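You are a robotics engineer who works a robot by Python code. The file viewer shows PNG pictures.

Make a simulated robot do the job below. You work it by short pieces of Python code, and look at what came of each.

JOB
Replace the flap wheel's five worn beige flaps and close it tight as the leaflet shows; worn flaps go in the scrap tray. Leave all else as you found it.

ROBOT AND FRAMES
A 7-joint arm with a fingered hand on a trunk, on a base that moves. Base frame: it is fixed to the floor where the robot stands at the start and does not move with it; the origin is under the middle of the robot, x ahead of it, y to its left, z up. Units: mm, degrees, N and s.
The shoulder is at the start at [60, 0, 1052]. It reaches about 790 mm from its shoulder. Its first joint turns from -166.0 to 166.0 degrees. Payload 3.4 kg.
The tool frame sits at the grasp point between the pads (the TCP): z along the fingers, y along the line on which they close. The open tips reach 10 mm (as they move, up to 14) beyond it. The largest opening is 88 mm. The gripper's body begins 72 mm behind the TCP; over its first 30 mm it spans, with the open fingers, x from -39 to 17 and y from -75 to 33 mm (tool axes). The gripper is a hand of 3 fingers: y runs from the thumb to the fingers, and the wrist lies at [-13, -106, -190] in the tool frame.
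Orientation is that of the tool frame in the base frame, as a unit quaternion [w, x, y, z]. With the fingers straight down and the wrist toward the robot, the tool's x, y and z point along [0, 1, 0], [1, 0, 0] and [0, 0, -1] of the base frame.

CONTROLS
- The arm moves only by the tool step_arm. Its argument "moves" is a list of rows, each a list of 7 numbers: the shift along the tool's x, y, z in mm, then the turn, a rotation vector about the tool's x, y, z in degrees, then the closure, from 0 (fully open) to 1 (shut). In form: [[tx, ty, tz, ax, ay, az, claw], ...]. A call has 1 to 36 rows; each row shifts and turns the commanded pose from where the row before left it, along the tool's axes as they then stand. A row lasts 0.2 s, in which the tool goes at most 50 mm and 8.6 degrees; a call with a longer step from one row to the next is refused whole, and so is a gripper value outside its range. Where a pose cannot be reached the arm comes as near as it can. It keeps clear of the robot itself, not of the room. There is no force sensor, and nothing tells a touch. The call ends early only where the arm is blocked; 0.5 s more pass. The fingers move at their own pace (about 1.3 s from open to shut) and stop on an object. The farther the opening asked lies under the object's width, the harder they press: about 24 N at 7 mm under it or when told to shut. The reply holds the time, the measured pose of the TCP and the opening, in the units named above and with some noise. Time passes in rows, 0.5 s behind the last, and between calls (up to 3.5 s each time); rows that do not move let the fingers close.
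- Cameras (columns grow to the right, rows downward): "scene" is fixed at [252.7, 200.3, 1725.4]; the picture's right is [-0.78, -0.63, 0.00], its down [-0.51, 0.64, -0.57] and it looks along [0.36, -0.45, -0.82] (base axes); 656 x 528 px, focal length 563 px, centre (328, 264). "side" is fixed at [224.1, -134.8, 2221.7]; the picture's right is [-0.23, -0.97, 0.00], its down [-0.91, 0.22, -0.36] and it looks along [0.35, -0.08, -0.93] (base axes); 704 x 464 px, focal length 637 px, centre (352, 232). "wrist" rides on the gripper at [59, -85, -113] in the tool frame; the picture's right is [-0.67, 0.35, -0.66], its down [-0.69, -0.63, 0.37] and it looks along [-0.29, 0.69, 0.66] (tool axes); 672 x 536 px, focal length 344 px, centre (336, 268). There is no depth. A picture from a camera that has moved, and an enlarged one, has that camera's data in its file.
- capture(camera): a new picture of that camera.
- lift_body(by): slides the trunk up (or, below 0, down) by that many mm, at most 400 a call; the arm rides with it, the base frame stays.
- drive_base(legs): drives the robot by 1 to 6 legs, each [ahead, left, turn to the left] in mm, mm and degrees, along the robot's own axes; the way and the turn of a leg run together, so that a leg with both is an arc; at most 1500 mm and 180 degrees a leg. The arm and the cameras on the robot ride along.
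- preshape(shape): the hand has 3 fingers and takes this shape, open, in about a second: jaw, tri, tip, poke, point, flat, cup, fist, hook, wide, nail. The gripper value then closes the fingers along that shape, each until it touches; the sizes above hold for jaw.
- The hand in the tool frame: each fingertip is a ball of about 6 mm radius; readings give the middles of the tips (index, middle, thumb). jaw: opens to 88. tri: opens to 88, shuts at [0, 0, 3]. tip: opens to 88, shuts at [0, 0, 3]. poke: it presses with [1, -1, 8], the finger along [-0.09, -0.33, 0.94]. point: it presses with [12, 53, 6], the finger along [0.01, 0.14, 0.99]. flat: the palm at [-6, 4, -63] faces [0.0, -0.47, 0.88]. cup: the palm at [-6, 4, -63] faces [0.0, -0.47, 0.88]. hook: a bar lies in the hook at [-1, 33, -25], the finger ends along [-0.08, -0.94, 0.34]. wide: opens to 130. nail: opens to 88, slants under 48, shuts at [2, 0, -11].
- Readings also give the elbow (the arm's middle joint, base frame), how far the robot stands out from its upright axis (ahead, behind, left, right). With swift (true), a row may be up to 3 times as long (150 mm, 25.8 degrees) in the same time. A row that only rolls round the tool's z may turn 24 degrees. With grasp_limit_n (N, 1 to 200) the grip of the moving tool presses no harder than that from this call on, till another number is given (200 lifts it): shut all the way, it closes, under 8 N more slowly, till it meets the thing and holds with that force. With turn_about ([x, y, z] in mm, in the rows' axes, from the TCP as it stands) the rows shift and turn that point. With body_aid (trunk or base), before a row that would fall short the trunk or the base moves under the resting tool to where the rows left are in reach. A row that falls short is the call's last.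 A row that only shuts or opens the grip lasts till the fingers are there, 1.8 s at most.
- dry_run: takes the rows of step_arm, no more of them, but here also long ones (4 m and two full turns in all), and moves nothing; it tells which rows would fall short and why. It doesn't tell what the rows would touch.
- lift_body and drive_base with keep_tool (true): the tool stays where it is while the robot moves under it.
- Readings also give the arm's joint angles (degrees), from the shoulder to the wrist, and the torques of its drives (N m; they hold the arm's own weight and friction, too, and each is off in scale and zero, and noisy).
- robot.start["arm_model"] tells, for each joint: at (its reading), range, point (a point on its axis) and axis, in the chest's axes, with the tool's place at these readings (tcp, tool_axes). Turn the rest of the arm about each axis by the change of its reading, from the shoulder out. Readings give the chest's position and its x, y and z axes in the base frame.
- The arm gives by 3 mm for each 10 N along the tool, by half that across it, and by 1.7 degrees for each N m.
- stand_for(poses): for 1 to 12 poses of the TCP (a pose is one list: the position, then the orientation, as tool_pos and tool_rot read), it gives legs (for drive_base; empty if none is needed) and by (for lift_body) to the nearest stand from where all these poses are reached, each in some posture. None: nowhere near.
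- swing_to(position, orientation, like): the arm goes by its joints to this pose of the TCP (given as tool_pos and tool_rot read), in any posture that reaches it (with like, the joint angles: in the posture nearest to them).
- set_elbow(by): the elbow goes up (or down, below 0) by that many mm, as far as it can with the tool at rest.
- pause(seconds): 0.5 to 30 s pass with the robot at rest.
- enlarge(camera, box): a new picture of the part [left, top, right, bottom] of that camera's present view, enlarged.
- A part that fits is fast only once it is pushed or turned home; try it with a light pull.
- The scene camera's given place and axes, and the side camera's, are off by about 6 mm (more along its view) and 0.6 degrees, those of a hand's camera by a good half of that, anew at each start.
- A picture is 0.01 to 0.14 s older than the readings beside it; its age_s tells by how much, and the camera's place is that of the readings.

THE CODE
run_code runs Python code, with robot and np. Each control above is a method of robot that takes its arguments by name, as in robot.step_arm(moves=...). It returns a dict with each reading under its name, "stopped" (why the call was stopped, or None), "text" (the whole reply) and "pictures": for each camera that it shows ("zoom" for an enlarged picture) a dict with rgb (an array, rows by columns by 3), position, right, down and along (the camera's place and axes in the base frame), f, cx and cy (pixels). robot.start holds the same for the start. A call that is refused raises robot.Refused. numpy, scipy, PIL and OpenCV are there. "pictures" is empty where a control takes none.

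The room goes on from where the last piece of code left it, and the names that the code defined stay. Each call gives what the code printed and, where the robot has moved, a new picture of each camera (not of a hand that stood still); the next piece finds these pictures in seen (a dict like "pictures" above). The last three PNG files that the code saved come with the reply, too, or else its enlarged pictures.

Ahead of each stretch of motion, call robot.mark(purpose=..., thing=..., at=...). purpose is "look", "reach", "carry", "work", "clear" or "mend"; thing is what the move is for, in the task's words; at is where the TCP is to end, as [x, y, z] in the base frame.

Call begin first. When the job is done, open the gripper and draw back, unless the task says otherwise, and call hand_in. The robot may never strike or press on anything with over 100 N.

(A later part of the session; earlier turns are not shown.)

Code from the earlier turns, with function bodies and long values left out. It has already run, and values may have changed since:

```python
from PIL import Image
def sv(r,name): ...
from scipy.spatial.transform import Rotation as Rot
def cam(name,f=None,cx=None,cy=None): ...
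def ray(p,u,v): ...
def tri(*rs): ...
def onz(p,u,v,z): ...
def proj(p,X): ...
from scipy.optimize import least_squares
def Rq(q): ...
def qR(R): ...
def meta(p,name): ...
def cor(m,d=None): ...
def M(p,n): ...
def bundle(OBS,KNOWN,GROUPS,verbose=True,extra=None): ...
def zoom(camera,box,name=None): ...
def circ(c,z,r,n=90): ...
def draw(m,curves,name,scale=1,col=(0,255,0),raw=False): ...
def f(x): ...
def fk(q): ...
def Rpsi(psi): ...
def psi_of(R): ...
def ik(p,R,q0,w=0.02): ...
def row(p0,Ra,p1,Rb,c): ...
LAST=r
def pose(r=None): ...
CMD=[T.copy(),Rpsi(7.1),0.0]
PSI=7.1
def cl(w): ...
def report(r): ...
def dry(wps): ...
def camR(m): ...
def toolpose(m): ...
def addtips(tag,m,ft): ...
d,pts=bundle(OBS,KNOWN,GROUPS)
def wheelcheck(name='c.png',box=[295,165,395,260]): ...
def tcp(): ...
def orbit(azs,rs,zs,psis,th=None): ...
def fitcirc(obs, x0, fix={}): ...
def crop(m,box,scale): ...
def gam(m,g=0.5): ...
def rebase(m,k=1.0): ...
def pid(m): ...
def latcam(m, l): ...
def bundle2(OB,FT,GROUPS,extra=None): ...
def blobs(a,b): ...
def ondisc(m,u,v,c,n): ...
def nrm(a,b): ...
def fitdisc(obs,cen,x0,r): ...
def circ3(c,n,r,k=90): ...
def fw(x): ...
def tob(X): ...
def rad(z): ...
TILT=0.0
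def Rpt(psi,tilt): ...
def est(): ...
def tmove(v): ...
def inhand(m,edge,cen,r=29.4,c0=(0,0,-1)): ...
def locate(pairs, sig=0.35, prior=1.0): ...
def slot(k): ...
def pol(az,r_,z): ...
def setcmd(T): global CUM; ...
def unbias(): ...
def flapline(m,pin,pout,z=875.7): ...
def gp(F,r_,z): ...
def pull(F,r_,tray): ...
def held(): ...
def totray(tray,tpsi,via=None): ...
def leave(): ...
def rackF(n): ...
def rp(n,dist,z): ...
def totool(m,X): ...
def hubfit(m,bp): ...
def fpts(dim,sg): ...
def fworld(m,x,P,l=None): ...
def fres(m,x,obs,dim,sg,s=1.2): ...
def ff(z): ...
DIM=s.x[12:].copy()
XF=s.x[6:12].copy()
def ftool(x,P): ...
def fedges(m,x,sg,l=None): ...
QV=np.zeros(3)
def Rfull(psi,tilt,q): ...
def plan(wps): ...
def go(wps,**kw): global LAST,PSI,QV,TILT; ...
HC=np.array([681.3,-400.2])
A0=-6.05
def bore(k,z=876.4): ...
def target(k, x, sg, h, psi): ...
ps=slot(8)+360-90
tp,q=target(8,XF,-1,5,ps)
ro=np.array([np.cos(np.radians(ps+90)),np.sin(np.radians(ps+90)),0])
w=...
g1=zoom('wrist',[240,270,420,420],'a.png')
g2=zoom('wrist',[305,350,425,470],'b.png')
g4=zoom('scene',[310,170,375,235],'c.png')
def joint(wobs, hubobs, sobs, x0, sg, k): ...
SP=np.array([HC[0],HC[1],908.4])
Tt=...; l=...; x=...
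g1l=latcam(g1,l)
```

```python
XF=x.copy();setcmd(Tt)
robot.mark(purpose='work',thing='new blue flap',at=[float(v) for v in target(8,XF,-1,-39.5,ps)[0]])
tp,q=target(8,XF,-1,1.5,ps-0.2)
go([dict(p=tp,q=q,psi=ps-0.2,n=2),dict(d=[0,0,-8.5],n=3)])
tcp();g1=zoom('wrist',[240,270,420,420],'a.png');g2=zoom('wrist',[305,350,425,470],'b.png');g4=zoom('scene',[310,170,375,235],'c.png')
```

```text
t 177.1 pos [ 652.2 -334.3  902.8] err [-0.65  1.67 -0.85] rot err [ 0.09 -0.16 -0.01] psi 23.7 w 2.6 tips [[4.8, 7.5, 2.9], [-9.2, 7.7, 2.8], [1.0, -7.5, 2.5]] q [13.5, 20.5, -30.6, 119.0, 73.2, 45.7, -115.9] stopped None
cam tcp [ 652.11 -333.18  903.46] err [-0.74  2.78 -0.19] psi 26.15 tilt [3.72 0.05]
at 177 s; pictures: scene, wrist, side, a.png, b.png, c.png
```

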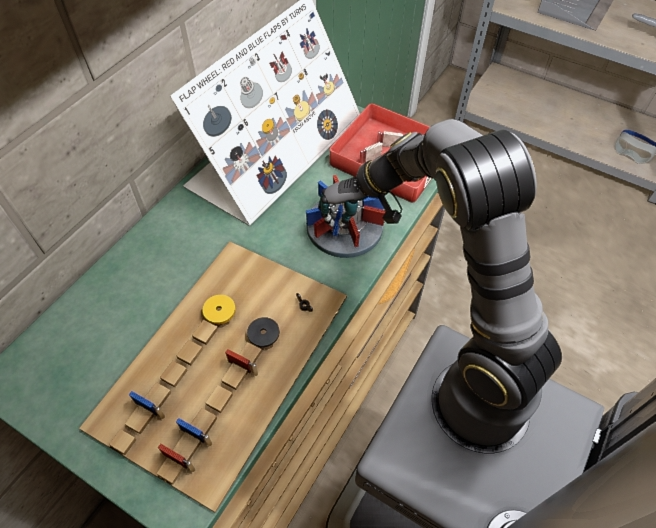

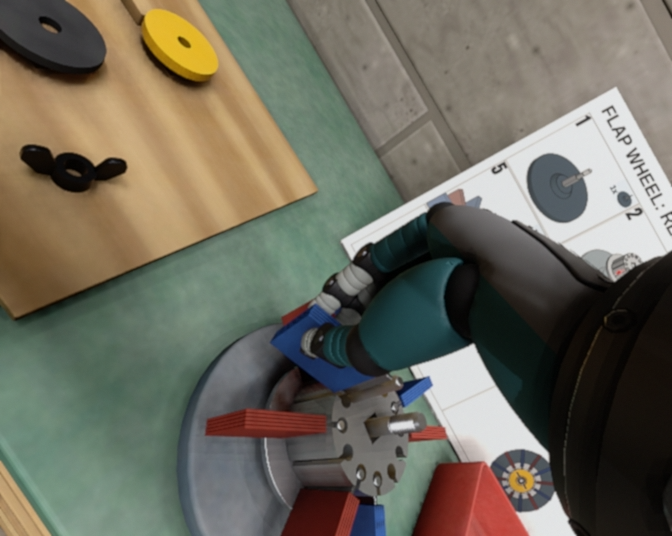

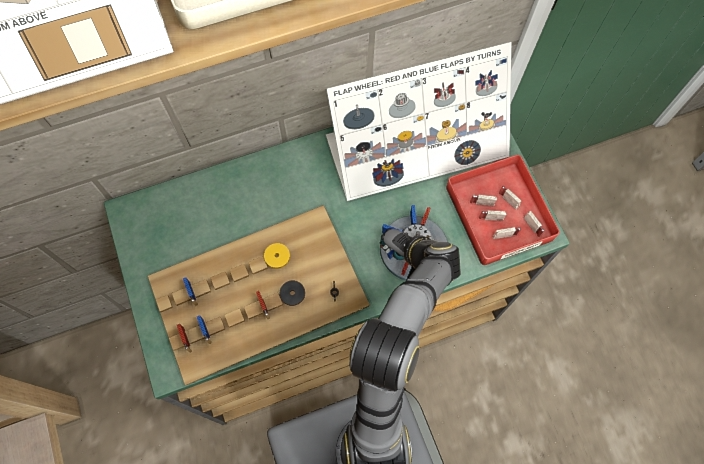

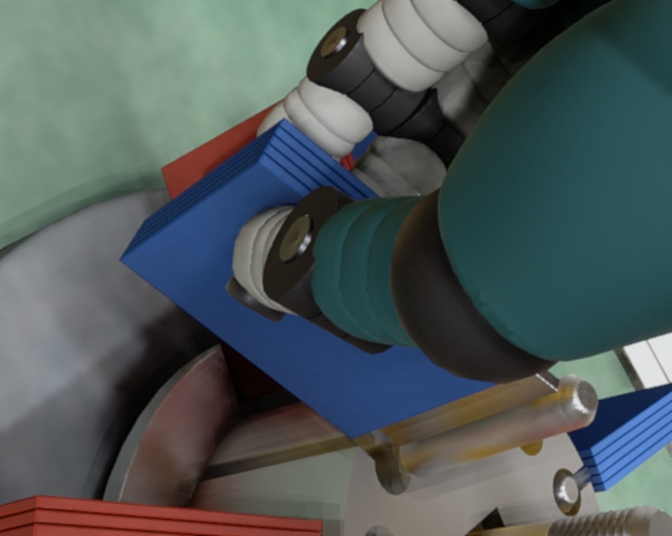

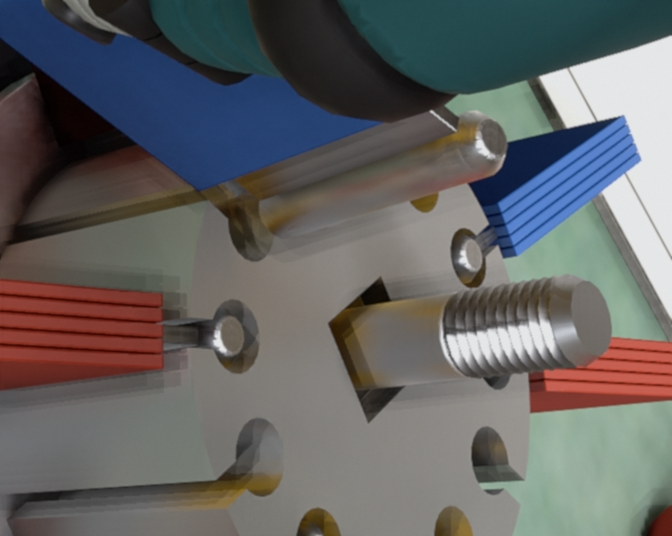

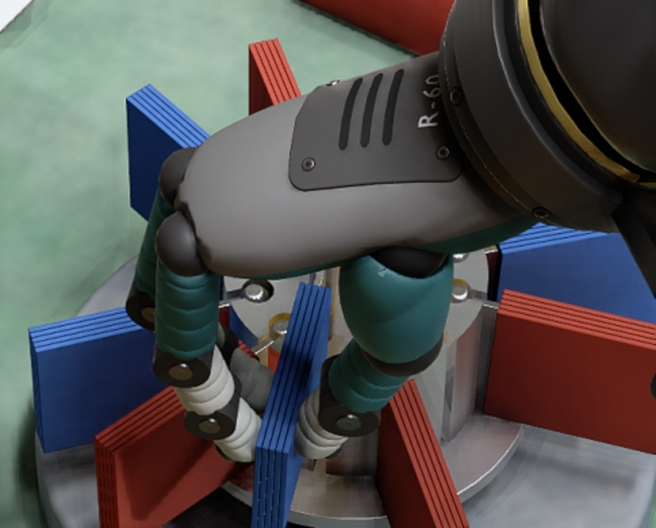

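```python
x0=XF.copy();x0[4]=-9;x0[0]=-44;x0[2]=-11
x,l,Tt,Rt,bb=joint([(g1,{'otf':(284,119),'otn':(259,160),'obn':(120,260),'ibn':(353,438),'bt':(585,401)})],
 [(g2,bore(8),(251,228)),(g2,bore(7),(235,336)),(g2,bore(6),(260,456)),(g2,bore(0),(469,257)),(g2,bore(2),(490,457)),(g2,SP,(591,322))],
 [(g4,{'itf':(300,282),'itn':(332,288),'otf':(254,446),'otn':(288,452)})],x0,-1,8)
print(Tt,CMD[0])
g5=zoom('wrist',[325,375,375,425])
Image.fromarray(gam(g5,0.8)['rgb']).save('a.png')
draw(latcam(g5,l),fedges(g1,x,-1,l)+[circ(bore(8),876.4,3.95)],'b.png')
draw(g4,fedges(g1,x,-1,l),'c.png')
```

```text
in hand [-43.73  -1.36 -10.71   0.45  -7.46   1.04] lat [ 1.39 -0.61  0.15 -0.02  0.02  0.01] max res 1.9 cost 9.1
foot-bore: radial -2.58 tang -3.31 up 0.36 | top-foot: radial 6.10 tang 2.14 | yaw err 0.7
[ 653.5  -333.79  903.62] [ 652.85 -335.97  903.65]
at 177 s; pictures: a.png, b.png, c.png
```

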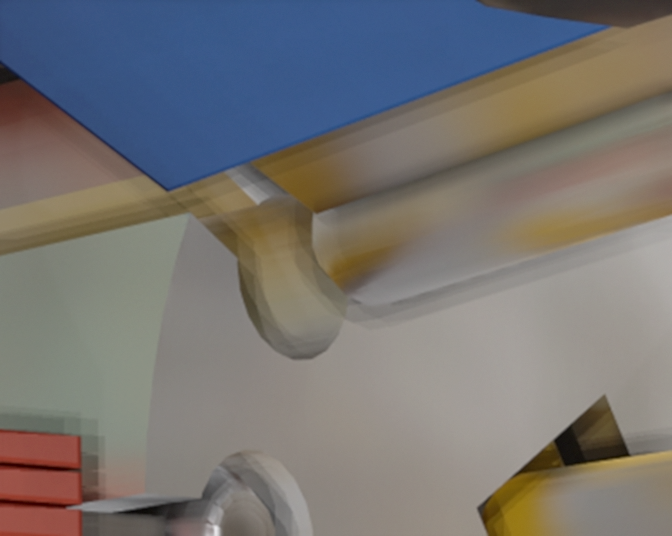

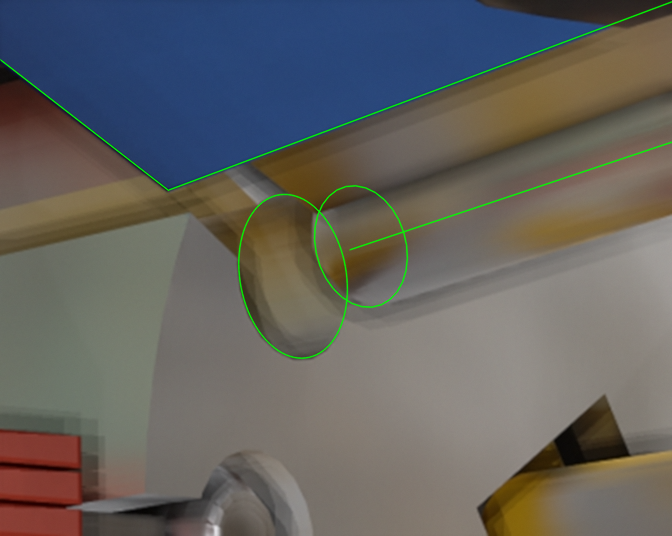

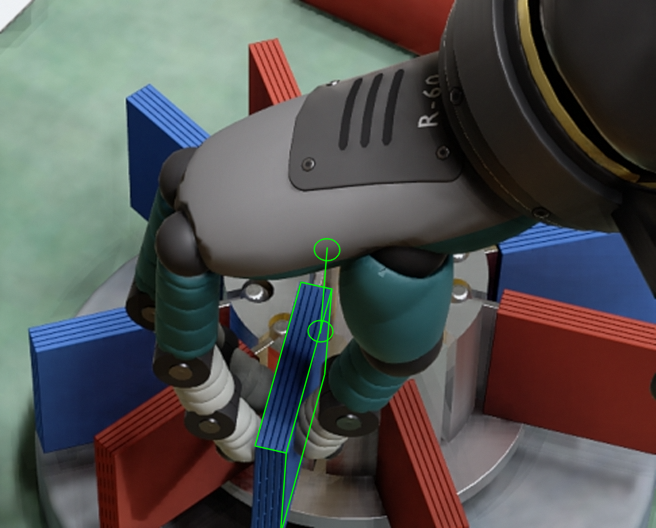

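```python
XF=x.copy();setcmd(Tt)
robot.mark(purpose='mend',thing='new blue flap',at=[float(v) for v in target(8,XF,-1,3,ps)[0]])
tp,q=target(8,XF,-1,7,ps)
go([dict(d=[0,0,4],n=1),dict(p=tp,q=q,psi=ps,n=2),dict(d=[0,0,-4],n=2)])
tcp();g1=zoom('wrist',[240,270,420,420],'a.png');g2=zoom('wrist',[305,350,425,470],'b.png');g4=zoom('scene',[310,170,375,235],'c.png')
```

```text
t 178.6 pos [ 652.5 -338.2  913. ] err [-1.05 -2.01 -0.69] rot err [ 0.16 -0.03  0.05] psi 23.9 w 2.0 tips [[4.8, 7.5, 2.9], [-9.2, 7.7, 2.8], [1.0, -7.5, 2.5]] q [12.9, 25.2, -34.3, 110.9, 66.4, 56.2, -102.3] stopped None
cam tcp [ 653.11 -338.45  913.78] err [-0.44 -2.26  0.09] psi 25.0 tilt [-2.55  7.14]
at 179 s; pictures: scene, wrist, side, a.png, b.png, c.png
```

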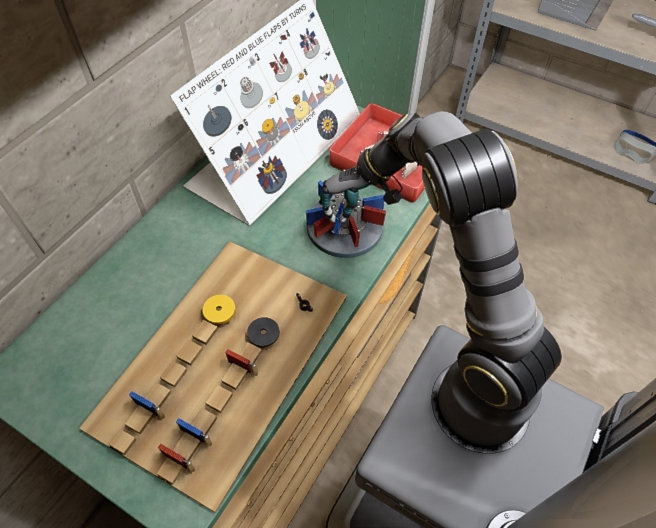

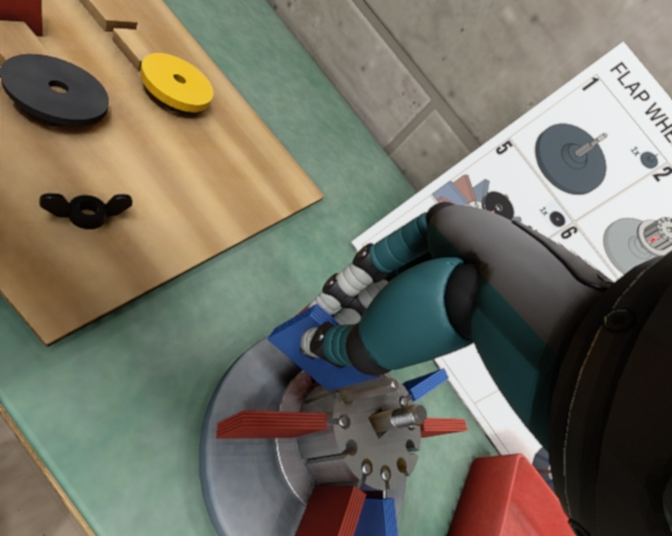

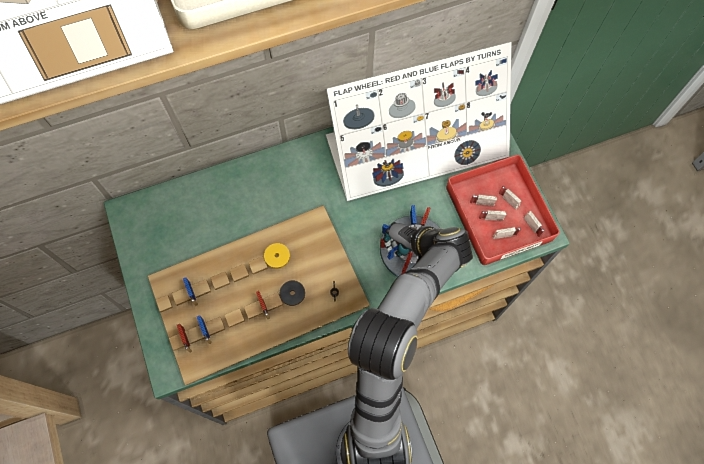

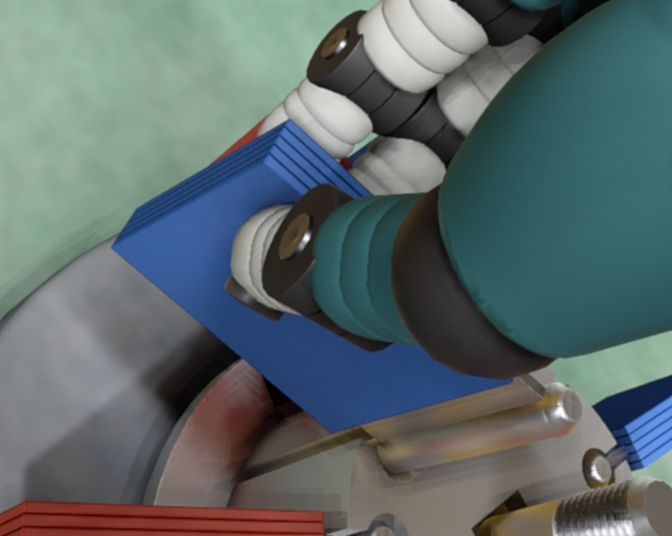

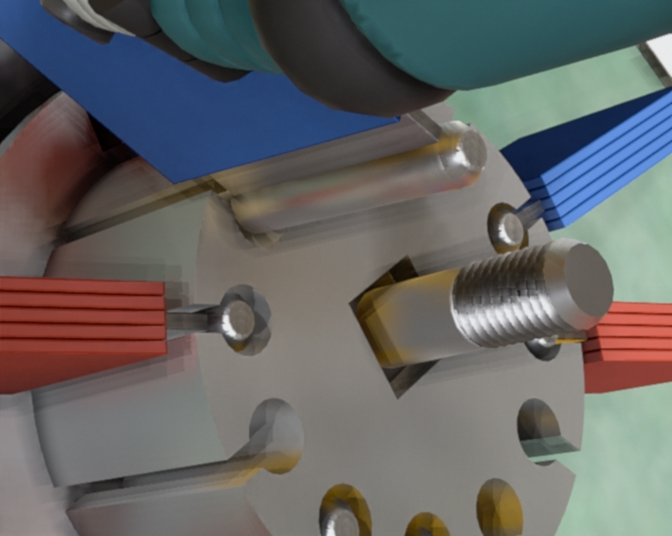

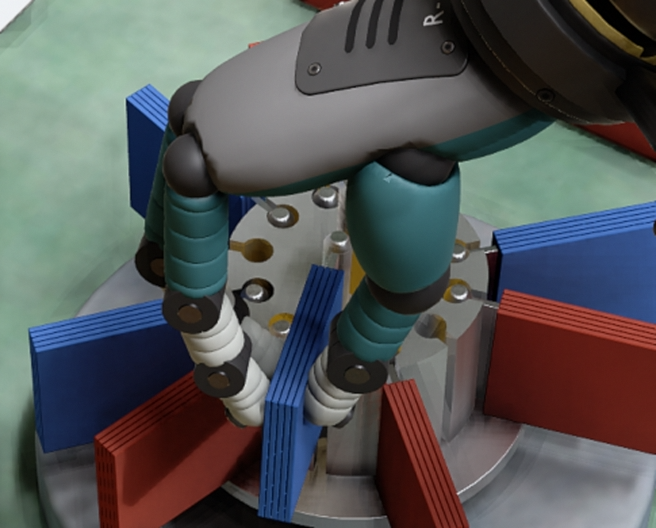

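```python
x,l,Tt,Rt,bb=joint([(g1,{'otf':(289,120),'otn':(264,159),'obn':(111,247),'ibn':(332,432),'itn':(509,381),'bt':(571,406),'be':(378,459)})],
 [(g2,bore(7),(245,319)),(g2,bore(6),(276,436)),(g2,bore(0),(508,228)),(g2,bore(2),(539,432)),(g2,bore(3),(499,512)),(g2,SP,(589,281))],
 [(g4,{'bt':(338,237),'itf':(312,264),'itn':(345,270),'otf':(264,421),'obf':(258,516),'obn':(291,522)})],(XF+[-45.3,-1.6,-4,3,1.4,2.4])/2,-1,8)
print(Tt,CMD[0])
g5=zoom('wrist',[322,373,372,423])
Image.fromarray(gam(g5,0.8)['rgb']).save('a.png')
draw(latcam(g5,l),fedges(g1,x,-1,l)+[circ(bore(8),876.4,3.95)],'b.png')
```

```text
in hand [-44.46  -1.32  -7.33   0.51  -3.74   1.4 ] lat [ 0.14  1.09 -0.81 -0.08 -0.03  0.07] max res 7.8 cost 32.1
foot-bore: radial 1.34 tang 0.52 up -1.12 | top-foot: radial -2.57 tang 0.06 | yaw err -0.2
[ 653.25 -337.36  912.98] [ 653.55 -336.19  913.69]
at 179 s; pictures: a.png, b.png
```

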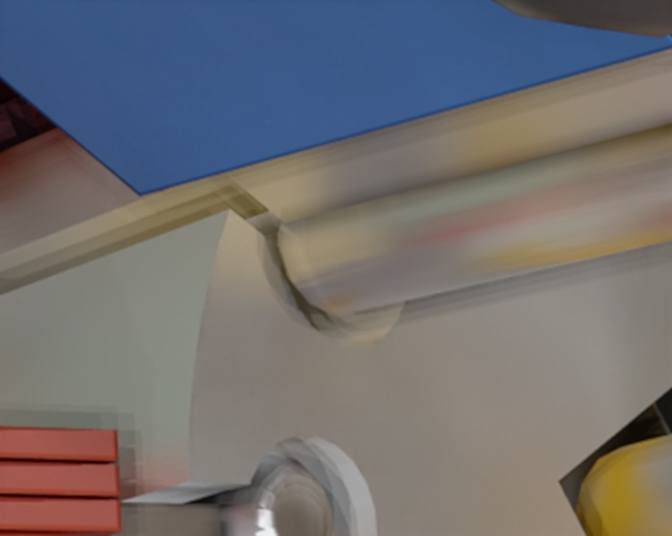

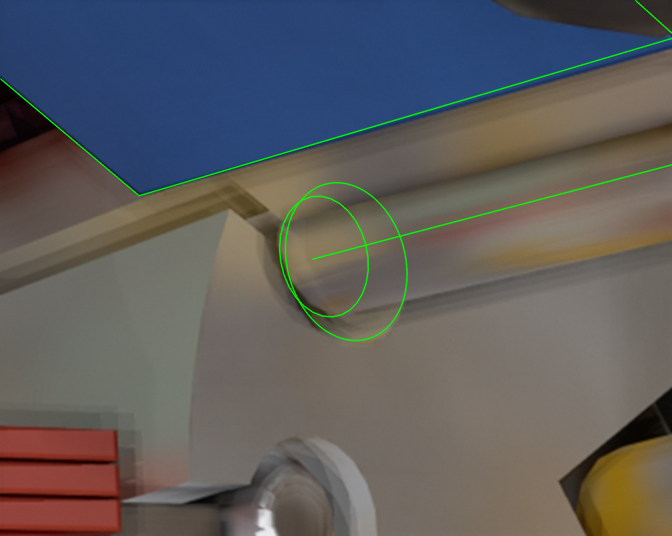

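```python
XF=x.copy();XF[4]-=0.8;XF[2]-=0.6;setcmd(Tt)
robot.mark(purpose='work',thing='new blue flap',at=[float(v) for v in target(8,XF,-1,-39.5,ps)[0]])
tp,q=target(8,XF,-1,-4,ps);print(tp-CMD[0],q-QV)
go([dict(p=tp,q=q,n=2),dict(d=[0,0,-7],n=2)])
tcp();g1=zoom('wrist',[240,270,420,420],'a.png');g4=zoom('scene',[310,170,375,235],'c.png')
```

```text
[-0.1   1.22 -5.72] [-0.06 -2.92 -0.36]
t 179.8 pos [ 652.  -337.3  900.4] err [-1.15 -1.16  0.15] rot err [-0.17 -0.01  0.33] psi 23.9 w 3.1 tips [[4.8, 7.5, 2.9], [-9.2, 7.7, 2.8], [-1.7, -8.1, 2.9]] q [12.5, 24.9, -33.5, 113.3, 68.3, 52.2, -106.7] stopped None
cam tcp [ 653.75 -337.06  902.32] err [ 0.6  -0.92  2.06] psi 25.61 tilt [-1.35  4.22]
at 180 s; pictures: scene, wrist, side, a.png, c.png
```

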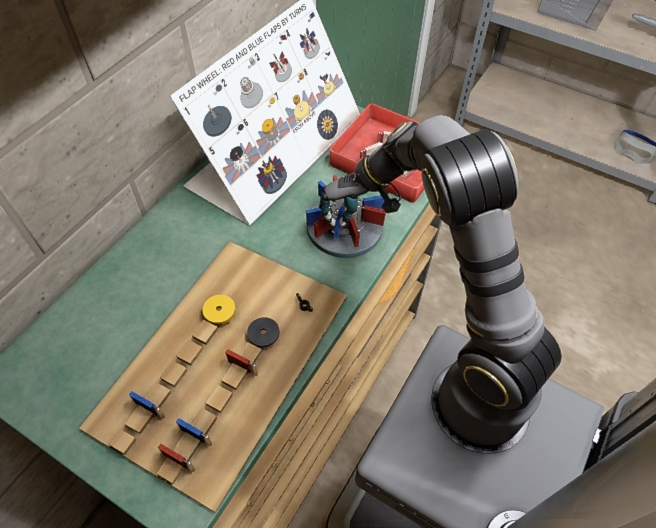

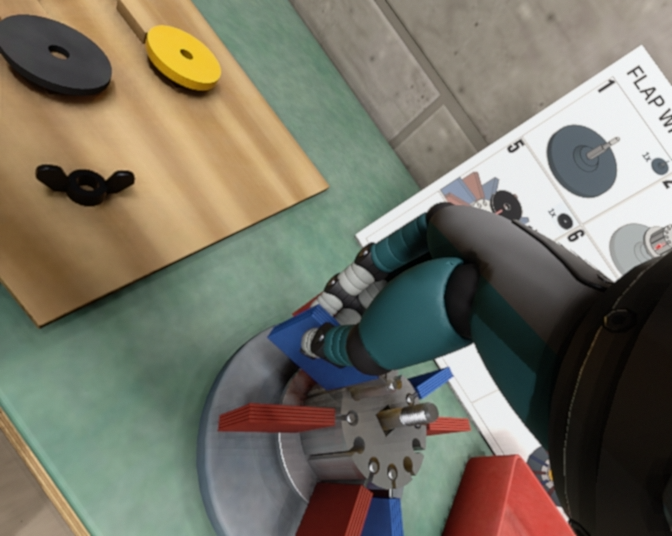

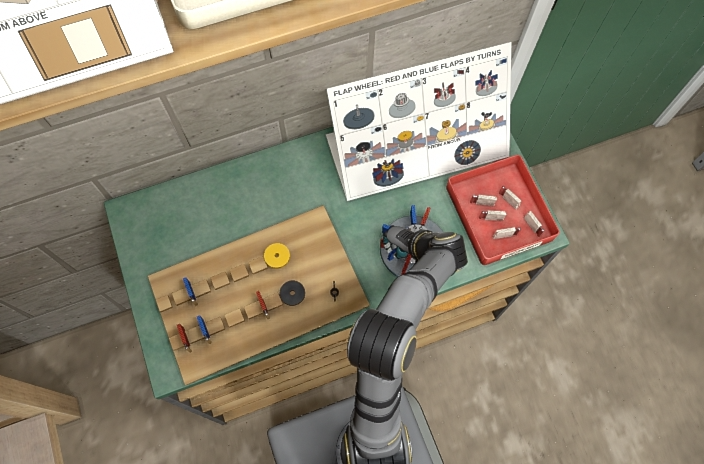

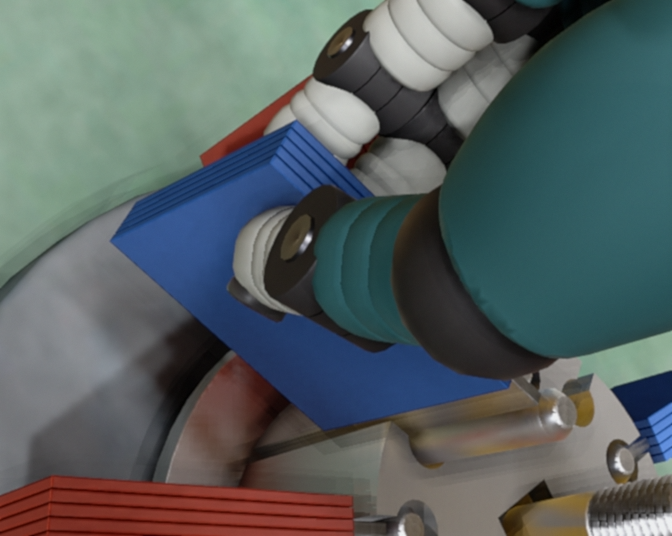

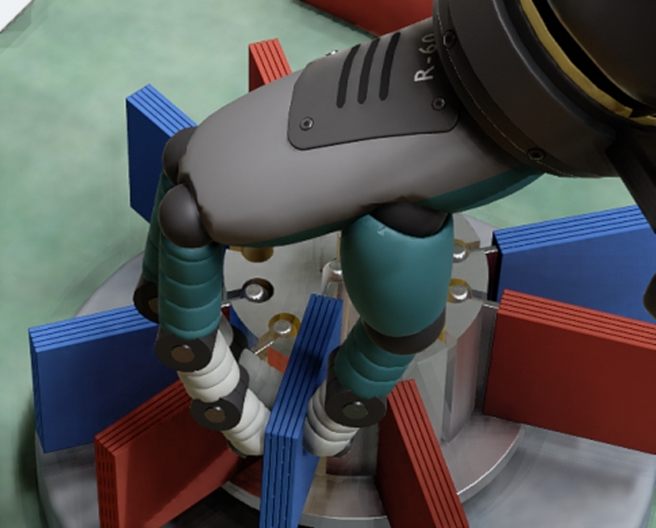

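```python
tp,q=target(8,XF,-1,-40.6,ps);print(tp-CMD[0])
go([dict(p=tp+[0,0,6],n=3),dict(p=tp,n=2)])
tcp();g1=zoom('wrist',[240,270,440,440],'a.png')
robot.mark(purpose='clear',thing='new blue flap',at=[652,-335,900])
go([dict(c=cl(15),n=1),dict(d=[0,0,24],n=2)])
g2=zoom('wrist',[240,290,480,500],'b.png');g4=zoom('scene',[310,180,375,245],'c.png')
```

```text
[  0.    0.  -29.6]
t 181.2 pos [ 653.3 -336.3  869.7] err [ 0.15 -0.16 -0.95] rot err [-0.07 -0.07  0.32] psi 23.9 w 3.1 tips [[4.8, 7.5, 2.9], [-9.2, 7.7, 2.8], [-1.7, -8.1, 2.9]] q [14.6, 29.2, -31.0, 113.9, 73.4, 50.7, -112.3] stopped None
cam tcp [ 652.63 -336.82  870.71] err [-0.52 -0.68  0.06] psi 25.54 tilt [-1.35  4.2 ]
t 183.1 pos [ 651.4 -336.4  893.4] err [-1.75 -0.26 -1.25] rot err [-0.07 -0.07  0.32] psi 23.9 w 17.4 tips [[4.8, 13.3, 2.6], [-8.8, 14.0, 3.0], [0.9, -14.3, 2.6]] q [13.3, 25.5, -32.4, 113.8, 69.3, 51.6, -108.0] stopped None
at 183 s; pictures: scene, wrist, side, a.png, b.png, c.png
```

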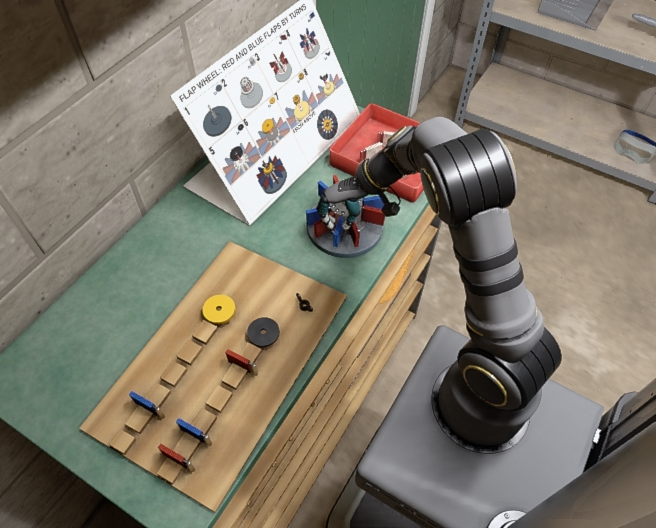

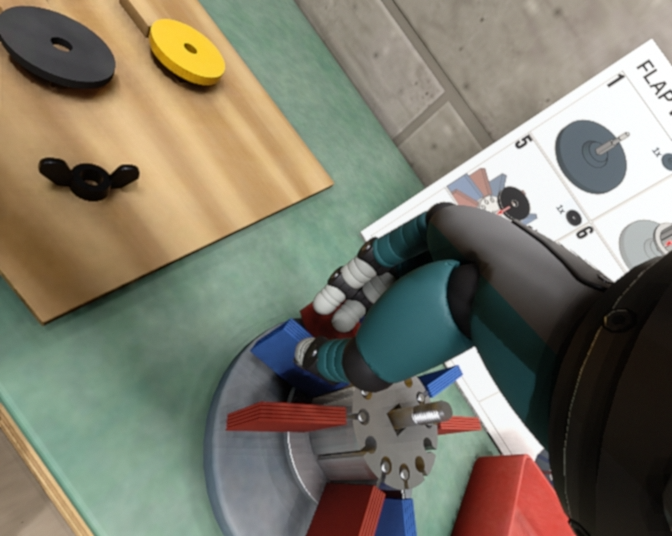

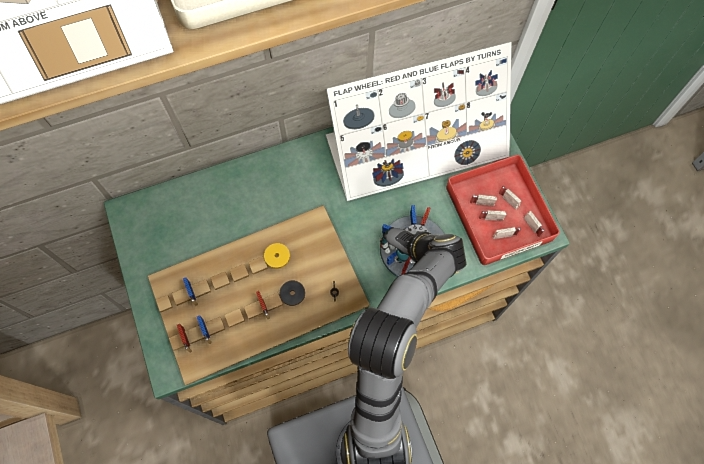

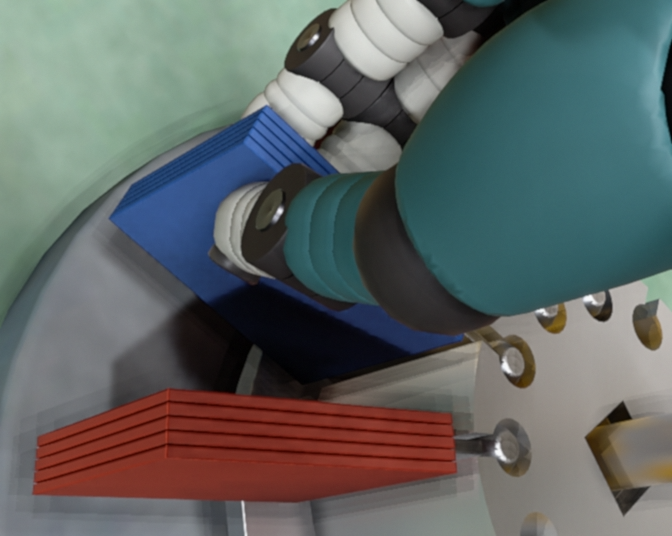

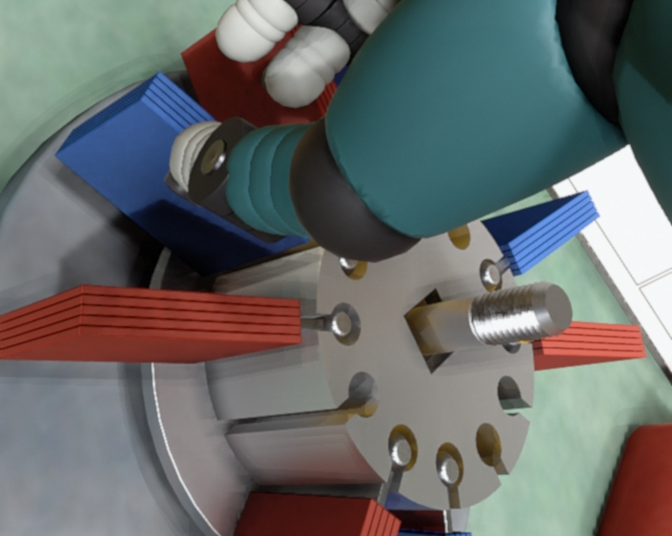

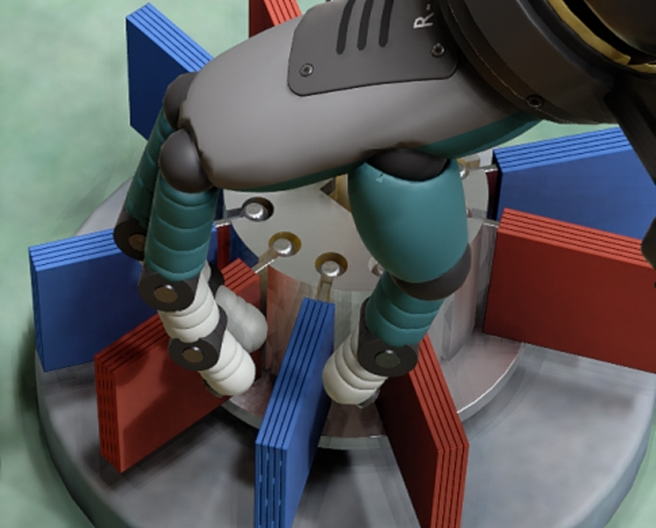

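```python
def torack(n,sg,dist,mid):
    psi=rackF(n)[2]+90*sg;unbias()
    robot.mark(purpose='reach',thing='new %s flap'%('blue' if n[0]=='B' else 'red'),at=[float(v) for v in rp(n,dist,841)])
    p1=rp(n,dist,886);v=CMD[0]-p1;v[2]=0;v/=np.linalg.norm(v)
    w=mid+[dict(p=p1+30*v+[0,0,8],psi=psi,q=[0,0,0],c=cl(18),v=42),dict(p=rp(n,dist,876),n=1),dict(p=rp(n,dist,861),n=2)]
    go(w);tcp()
torack('B3',-1,44,[dict(d=[-3,18,14],psi=18,q=[0,2,0],n=1)])
g1=zoom('wrist',[230,255,430,455],'a.png');hubD=zoom('side',[398,220,434,256],'b.png');hubS=zoom('scene',[325,183,367,225],'c.png')
```

```text
t 187.7 pos [612.3 108.8 861.5] err [-2.11  3.18  0.5 ] rot err [0.11 0.01 0.02] psi -80.0 w 18.8 tips [[5.2, 13.9, 2.7], [-9.2, 15.1, 3.4], [0.0, -15.6, 2.4]] q [-79.6, 80.1, -75.9, 66.7, 39.3, 90.4, 105.1] stopped None
cam tcp [612.   108.26 861.95] err [-2.41  2.65  0.95] psi -79.93 tilt [0.02 0.08]
at 188 s; pictures: scene, wrist, side, a.png, b.png, c.png
```

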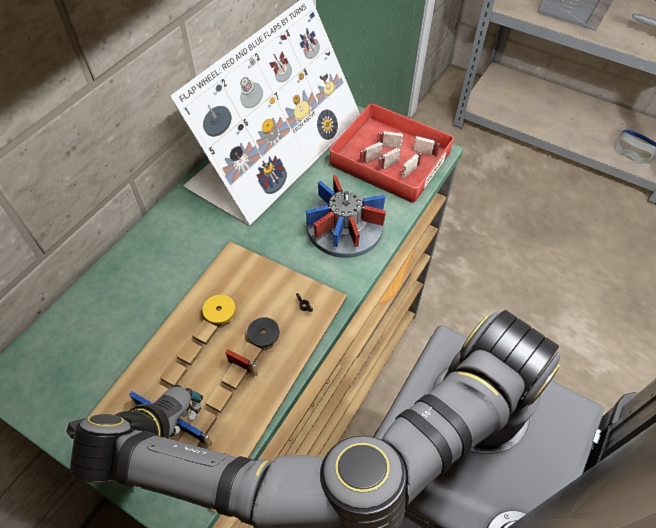

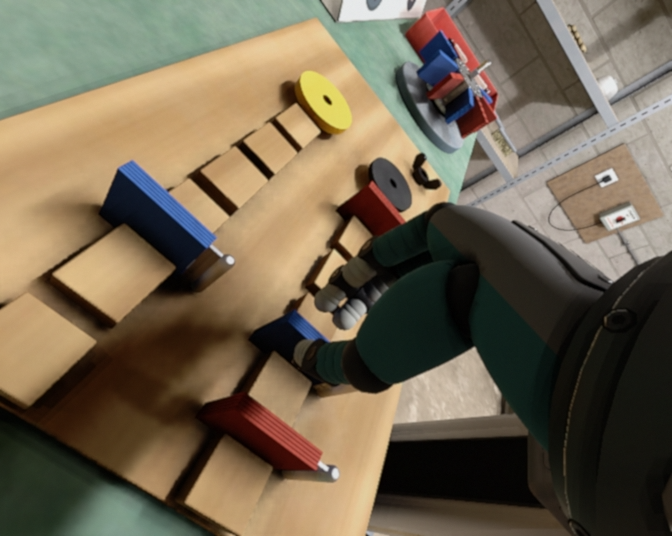

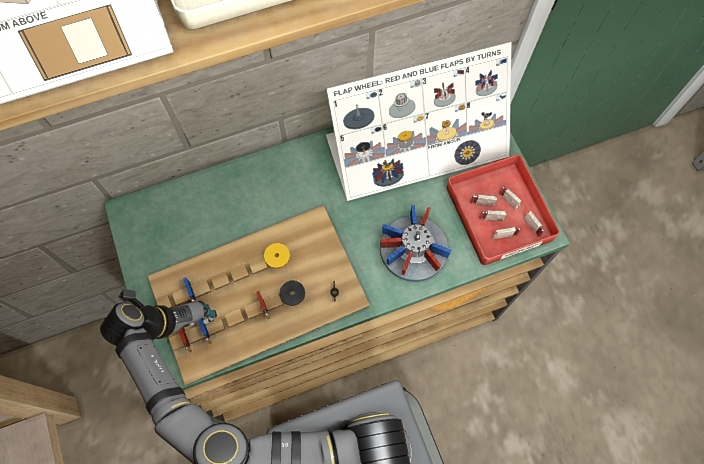

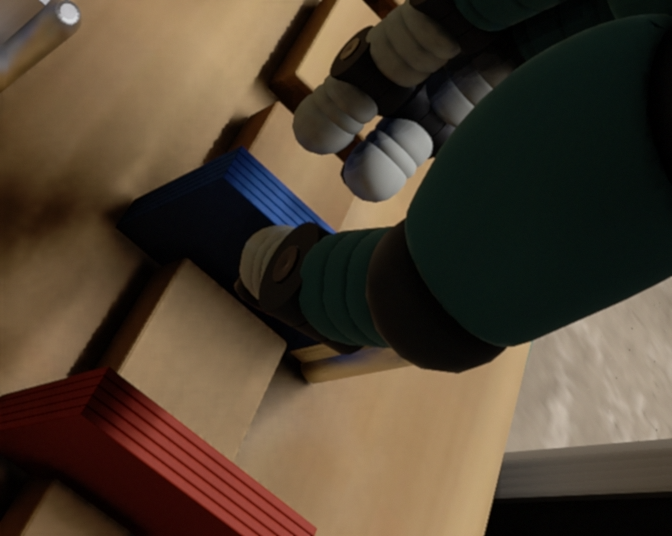

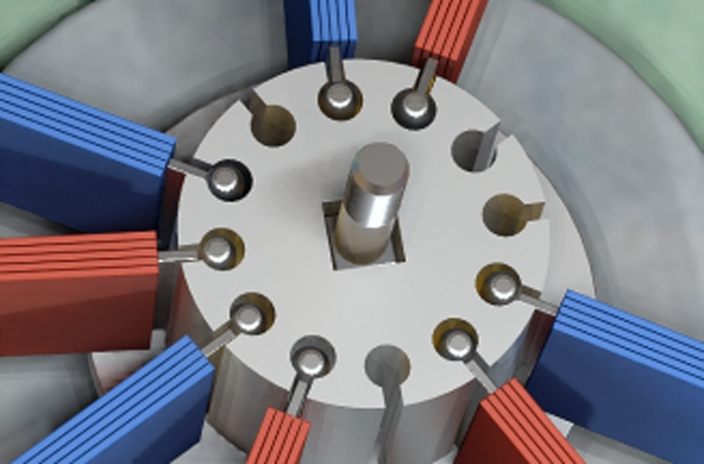

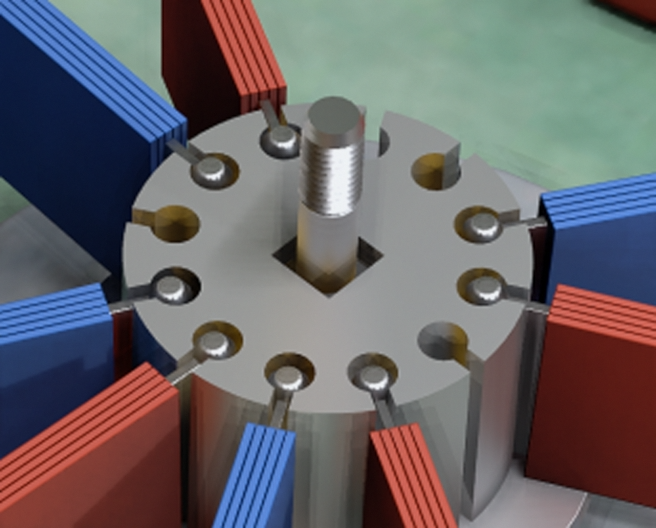

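```python
def rackfit(m,obs,n,sg,dist):
    T,R=toolpose(m);Tm=0.55*T+0.45*np.array(LAST['tool_pos'])
    x0=np.r_[R.T@(pts[n]*[1,1,0]+[0,0,848.4]-Tm),0,0,0]
    s=least_squares(lambda x:np.r_[fres(m,x,obs,DIM,sg,s=1.2*m['f']/1228),(x-x0)/[1.5,1.5,1.0,0.7,0.4,1.0]],x0)
    print('prior',x0,'fit',s.x,np.abs(s.fun).max().round(1));return s.x
def grab(x,sg,dist,depth=6.8,force=10):
    g=ftool(x,[-sg*dist,0,0]);mv=np.array([g[0],g[1]+0.4,g[2]+depth]);print('move',mv)
    go([dict(d=tmove(mv*[0.8,0.8,0.55]),n=1),dict(d=tmove(mv*[0.2,0.2,0.45]),n=1),dict(n=1),dict(n=1,c=1.0)],grasp_limit_n=force)
    assert held()
x=rackfit(g1,{'otf':(245,147),'otn':(226,177),'obn':(117,226),'be':(300,370)},'B3',-1,44)
grab(x,-1,44)
robot.mark(purpose='carry',thing='new blue flap',at=[float(v) for v in pol(slot(6),69.5,870)])
go([dict(d=[0,0,8],n=1),dict(d=[0,0,40],n=2)])
tcp();g2=zoom('wrist',[240,270,420,420],'b.png');g4=zoom('side',[175,295,235,355],'c.png')
```

```text
prior [-42.27   3.18  13.32   0.     0.     0.  ] fit [-43.88   1.93  13.82  -0.04   0.59  -0.1 ] 1.5
move [ 0.12  2.25 20.17]
t 190.0 pos [615.  104.  841.9] err [0.08 0.58 1.07] rot err [0.11 0.01 0.02] psi -80.0 w 5.5 tips [[4.3, 6.1, 3.6], [-8.5, 7.2, 3.1], [0.0, -8.1, 1.2]] q [-79.3, 81.6, -74.5, 67.3, 40.1, 88.2, 105.7] stopped None
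t 191.2 pos [612.3 104.2 887.2] err [-2.62  0.78 -1.63] rot err [0.11 0.01 0.02] psi -80.0 w 5.0 tips [[4.8, 5.8, 2.6], [-10.1, 6.9, 3.2], [0.0, -8.1, 1.2]] q [-80.2, 76.7, -76.9, 67.9, 36.8, 91.6, 103.6] stopped None
cam tcp [612.22 104.21 887.5 ] err [-2.7   0.79 -1.33] psi -79.96 tilt [0.05 0.1 ]
at 191 s; pictures: scene, wrist, side, b.png, c.png
```

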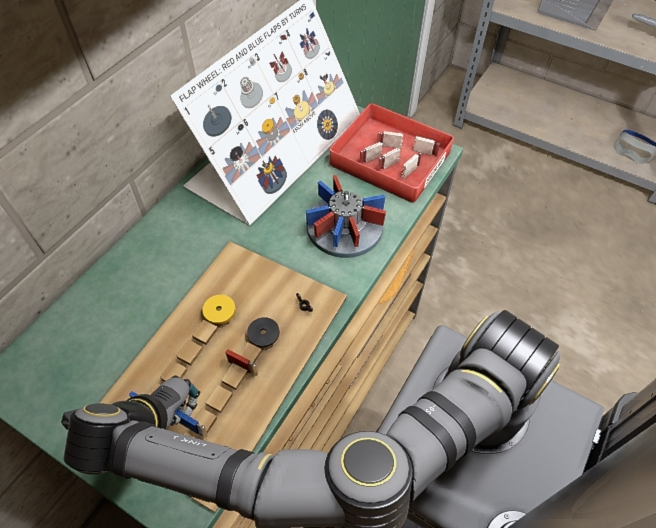

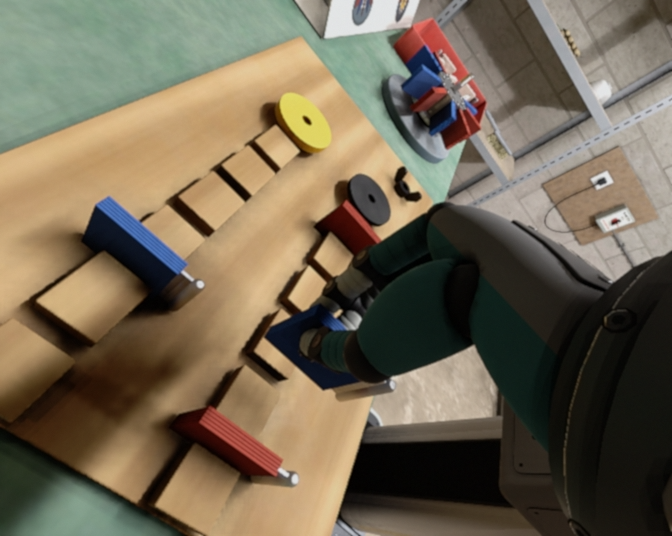

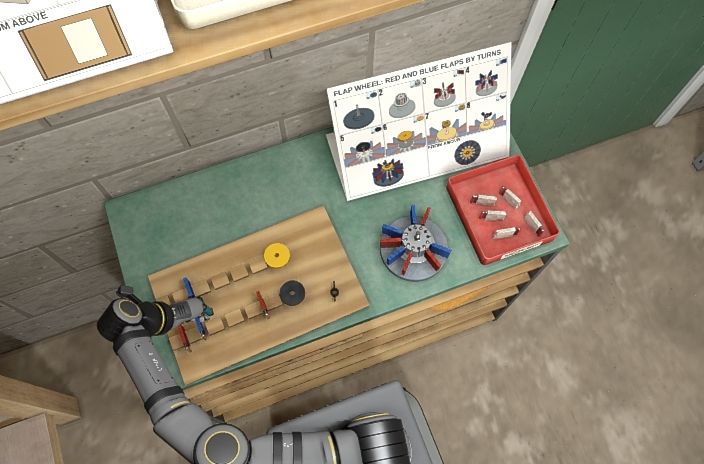

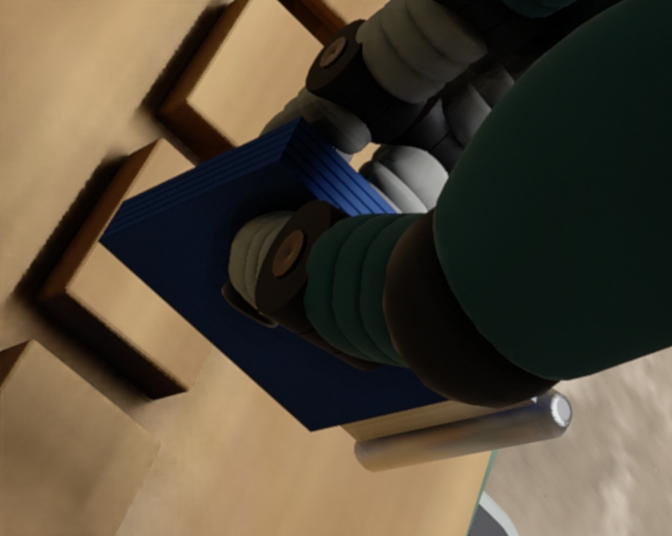

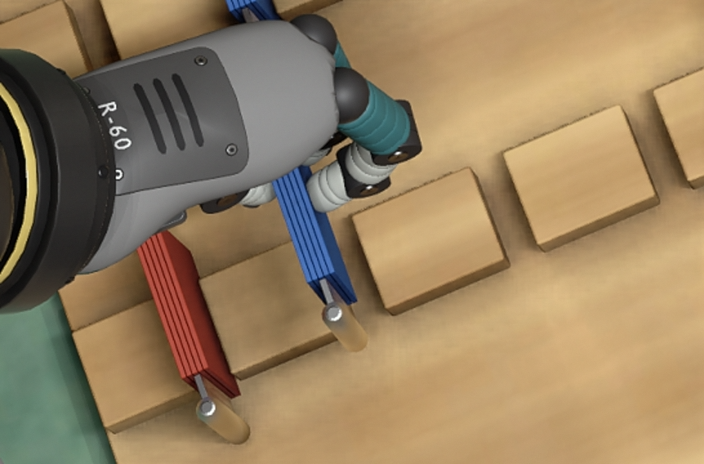

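```python
def handfit(m,obs,sobs,sg,x0):
    P=fpts(DIM,sg)
    def f(z):
        x,l=z[:6],np.r_[z[6:],0,0,0];r=fres(m,x,obs,DIM,sg,s=1.2*m['f']/1228)
        for mm,o in sobs:
            for kk,p in o.items():
                o_,d_=ray(cor(mm),*p);r+=list(np.cross(fworld(m,x,P[kk],l)-o_,d_)/0.4)
        g=ftool(x,[-sg*abs(x0[0]),0,9])
        return np.r_[r,(x-x0)/[1.5,3,1.2,4,2,4],z[6:]/0.9,(g[1]+0.5)/1.0]
    s=least_squares(f,np.r_[x0,0,0,0]);print('in hand',s.x,np.abs(s.fun).max().round(1));return s.x[:6]
XF=handfit(g2,{'otf':(302,118),'otn':(279,158),'obn':(99,241),'ibn':(311,432),'bt':(561,411),'be':(355,456)},[(g4,{'bt':(335,314),'itn':(309,282),'itf':(336,273)})],-1,np.array([-44,0,-6,0,0,0.]))
def toslot(k,sg,ps,first,n,h=7,back=45,side=(0,0,0)):
    tp,q=target(k,XF,sg,h,ps);unbias()
    a=np.radians(slot(k));ro=np.array([np.cos(a),np.sin(a),0])
    dps=np.sign(ps-PSI)
    w=first+[dict(p=tp+back*ro+np.array(side)+[0,0,20],psi=ps-4*dps,n=n),dict(p=tp+16*ro+[0,0,16],psi=ps,q=q,n=2),dict(p=tp+[0,0,11],n=1),dict(p=tp,n=3)]
    dry(w);go(w);tcp()
ps=slot(6)+360-90;print(ps)
toslot(6,-1,ps,[dict(p=[611,85,905],psi=-72,n=1)],18,back=28,side=(0,30,0))
g1=zoom('wrist',[240,270,420,420],'a.png');g2=zoom('wrist',[305,350,425,470],'b.png');g4=zoom('scene',[325,165,400,240],'c.png')
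```

```text
in hand [-44.89  -1.36  -5.44   2.69   1.2    0.71   1.42  -0.7    0.25] 1.6
83.94999999999999
25 every row is in reach
fingertips at the last pose, as now bent (base frame): [[607.0, -385.0, 913.0], [622.0, -385.0, 914.0], [610.0, -400.0, 914.0]]
t 197.6 pos [ 610.6 -391.1  917.1] err [-1.42  0.68  0.79] rot err [ 0.01 -0.03 -0.29] psi 83.9 w 5.2 tips [[4.8, 5.8, 2.6], [-9.5, 7.8, 3.1], [0.0, -8.1, 1.2]] q [-94.1, -50.9, -125.1, 85.4, -3.6, 77.8, -113.8] stopped None
cam tcp [ 610.26 -390.3   916.1 ] err [-1.76  1.47 -0.21] psi 84.31 tilt [1.5  2.54]
at 198 s; pictures: scene, wrist, side, a.png, b.png, c.png
```

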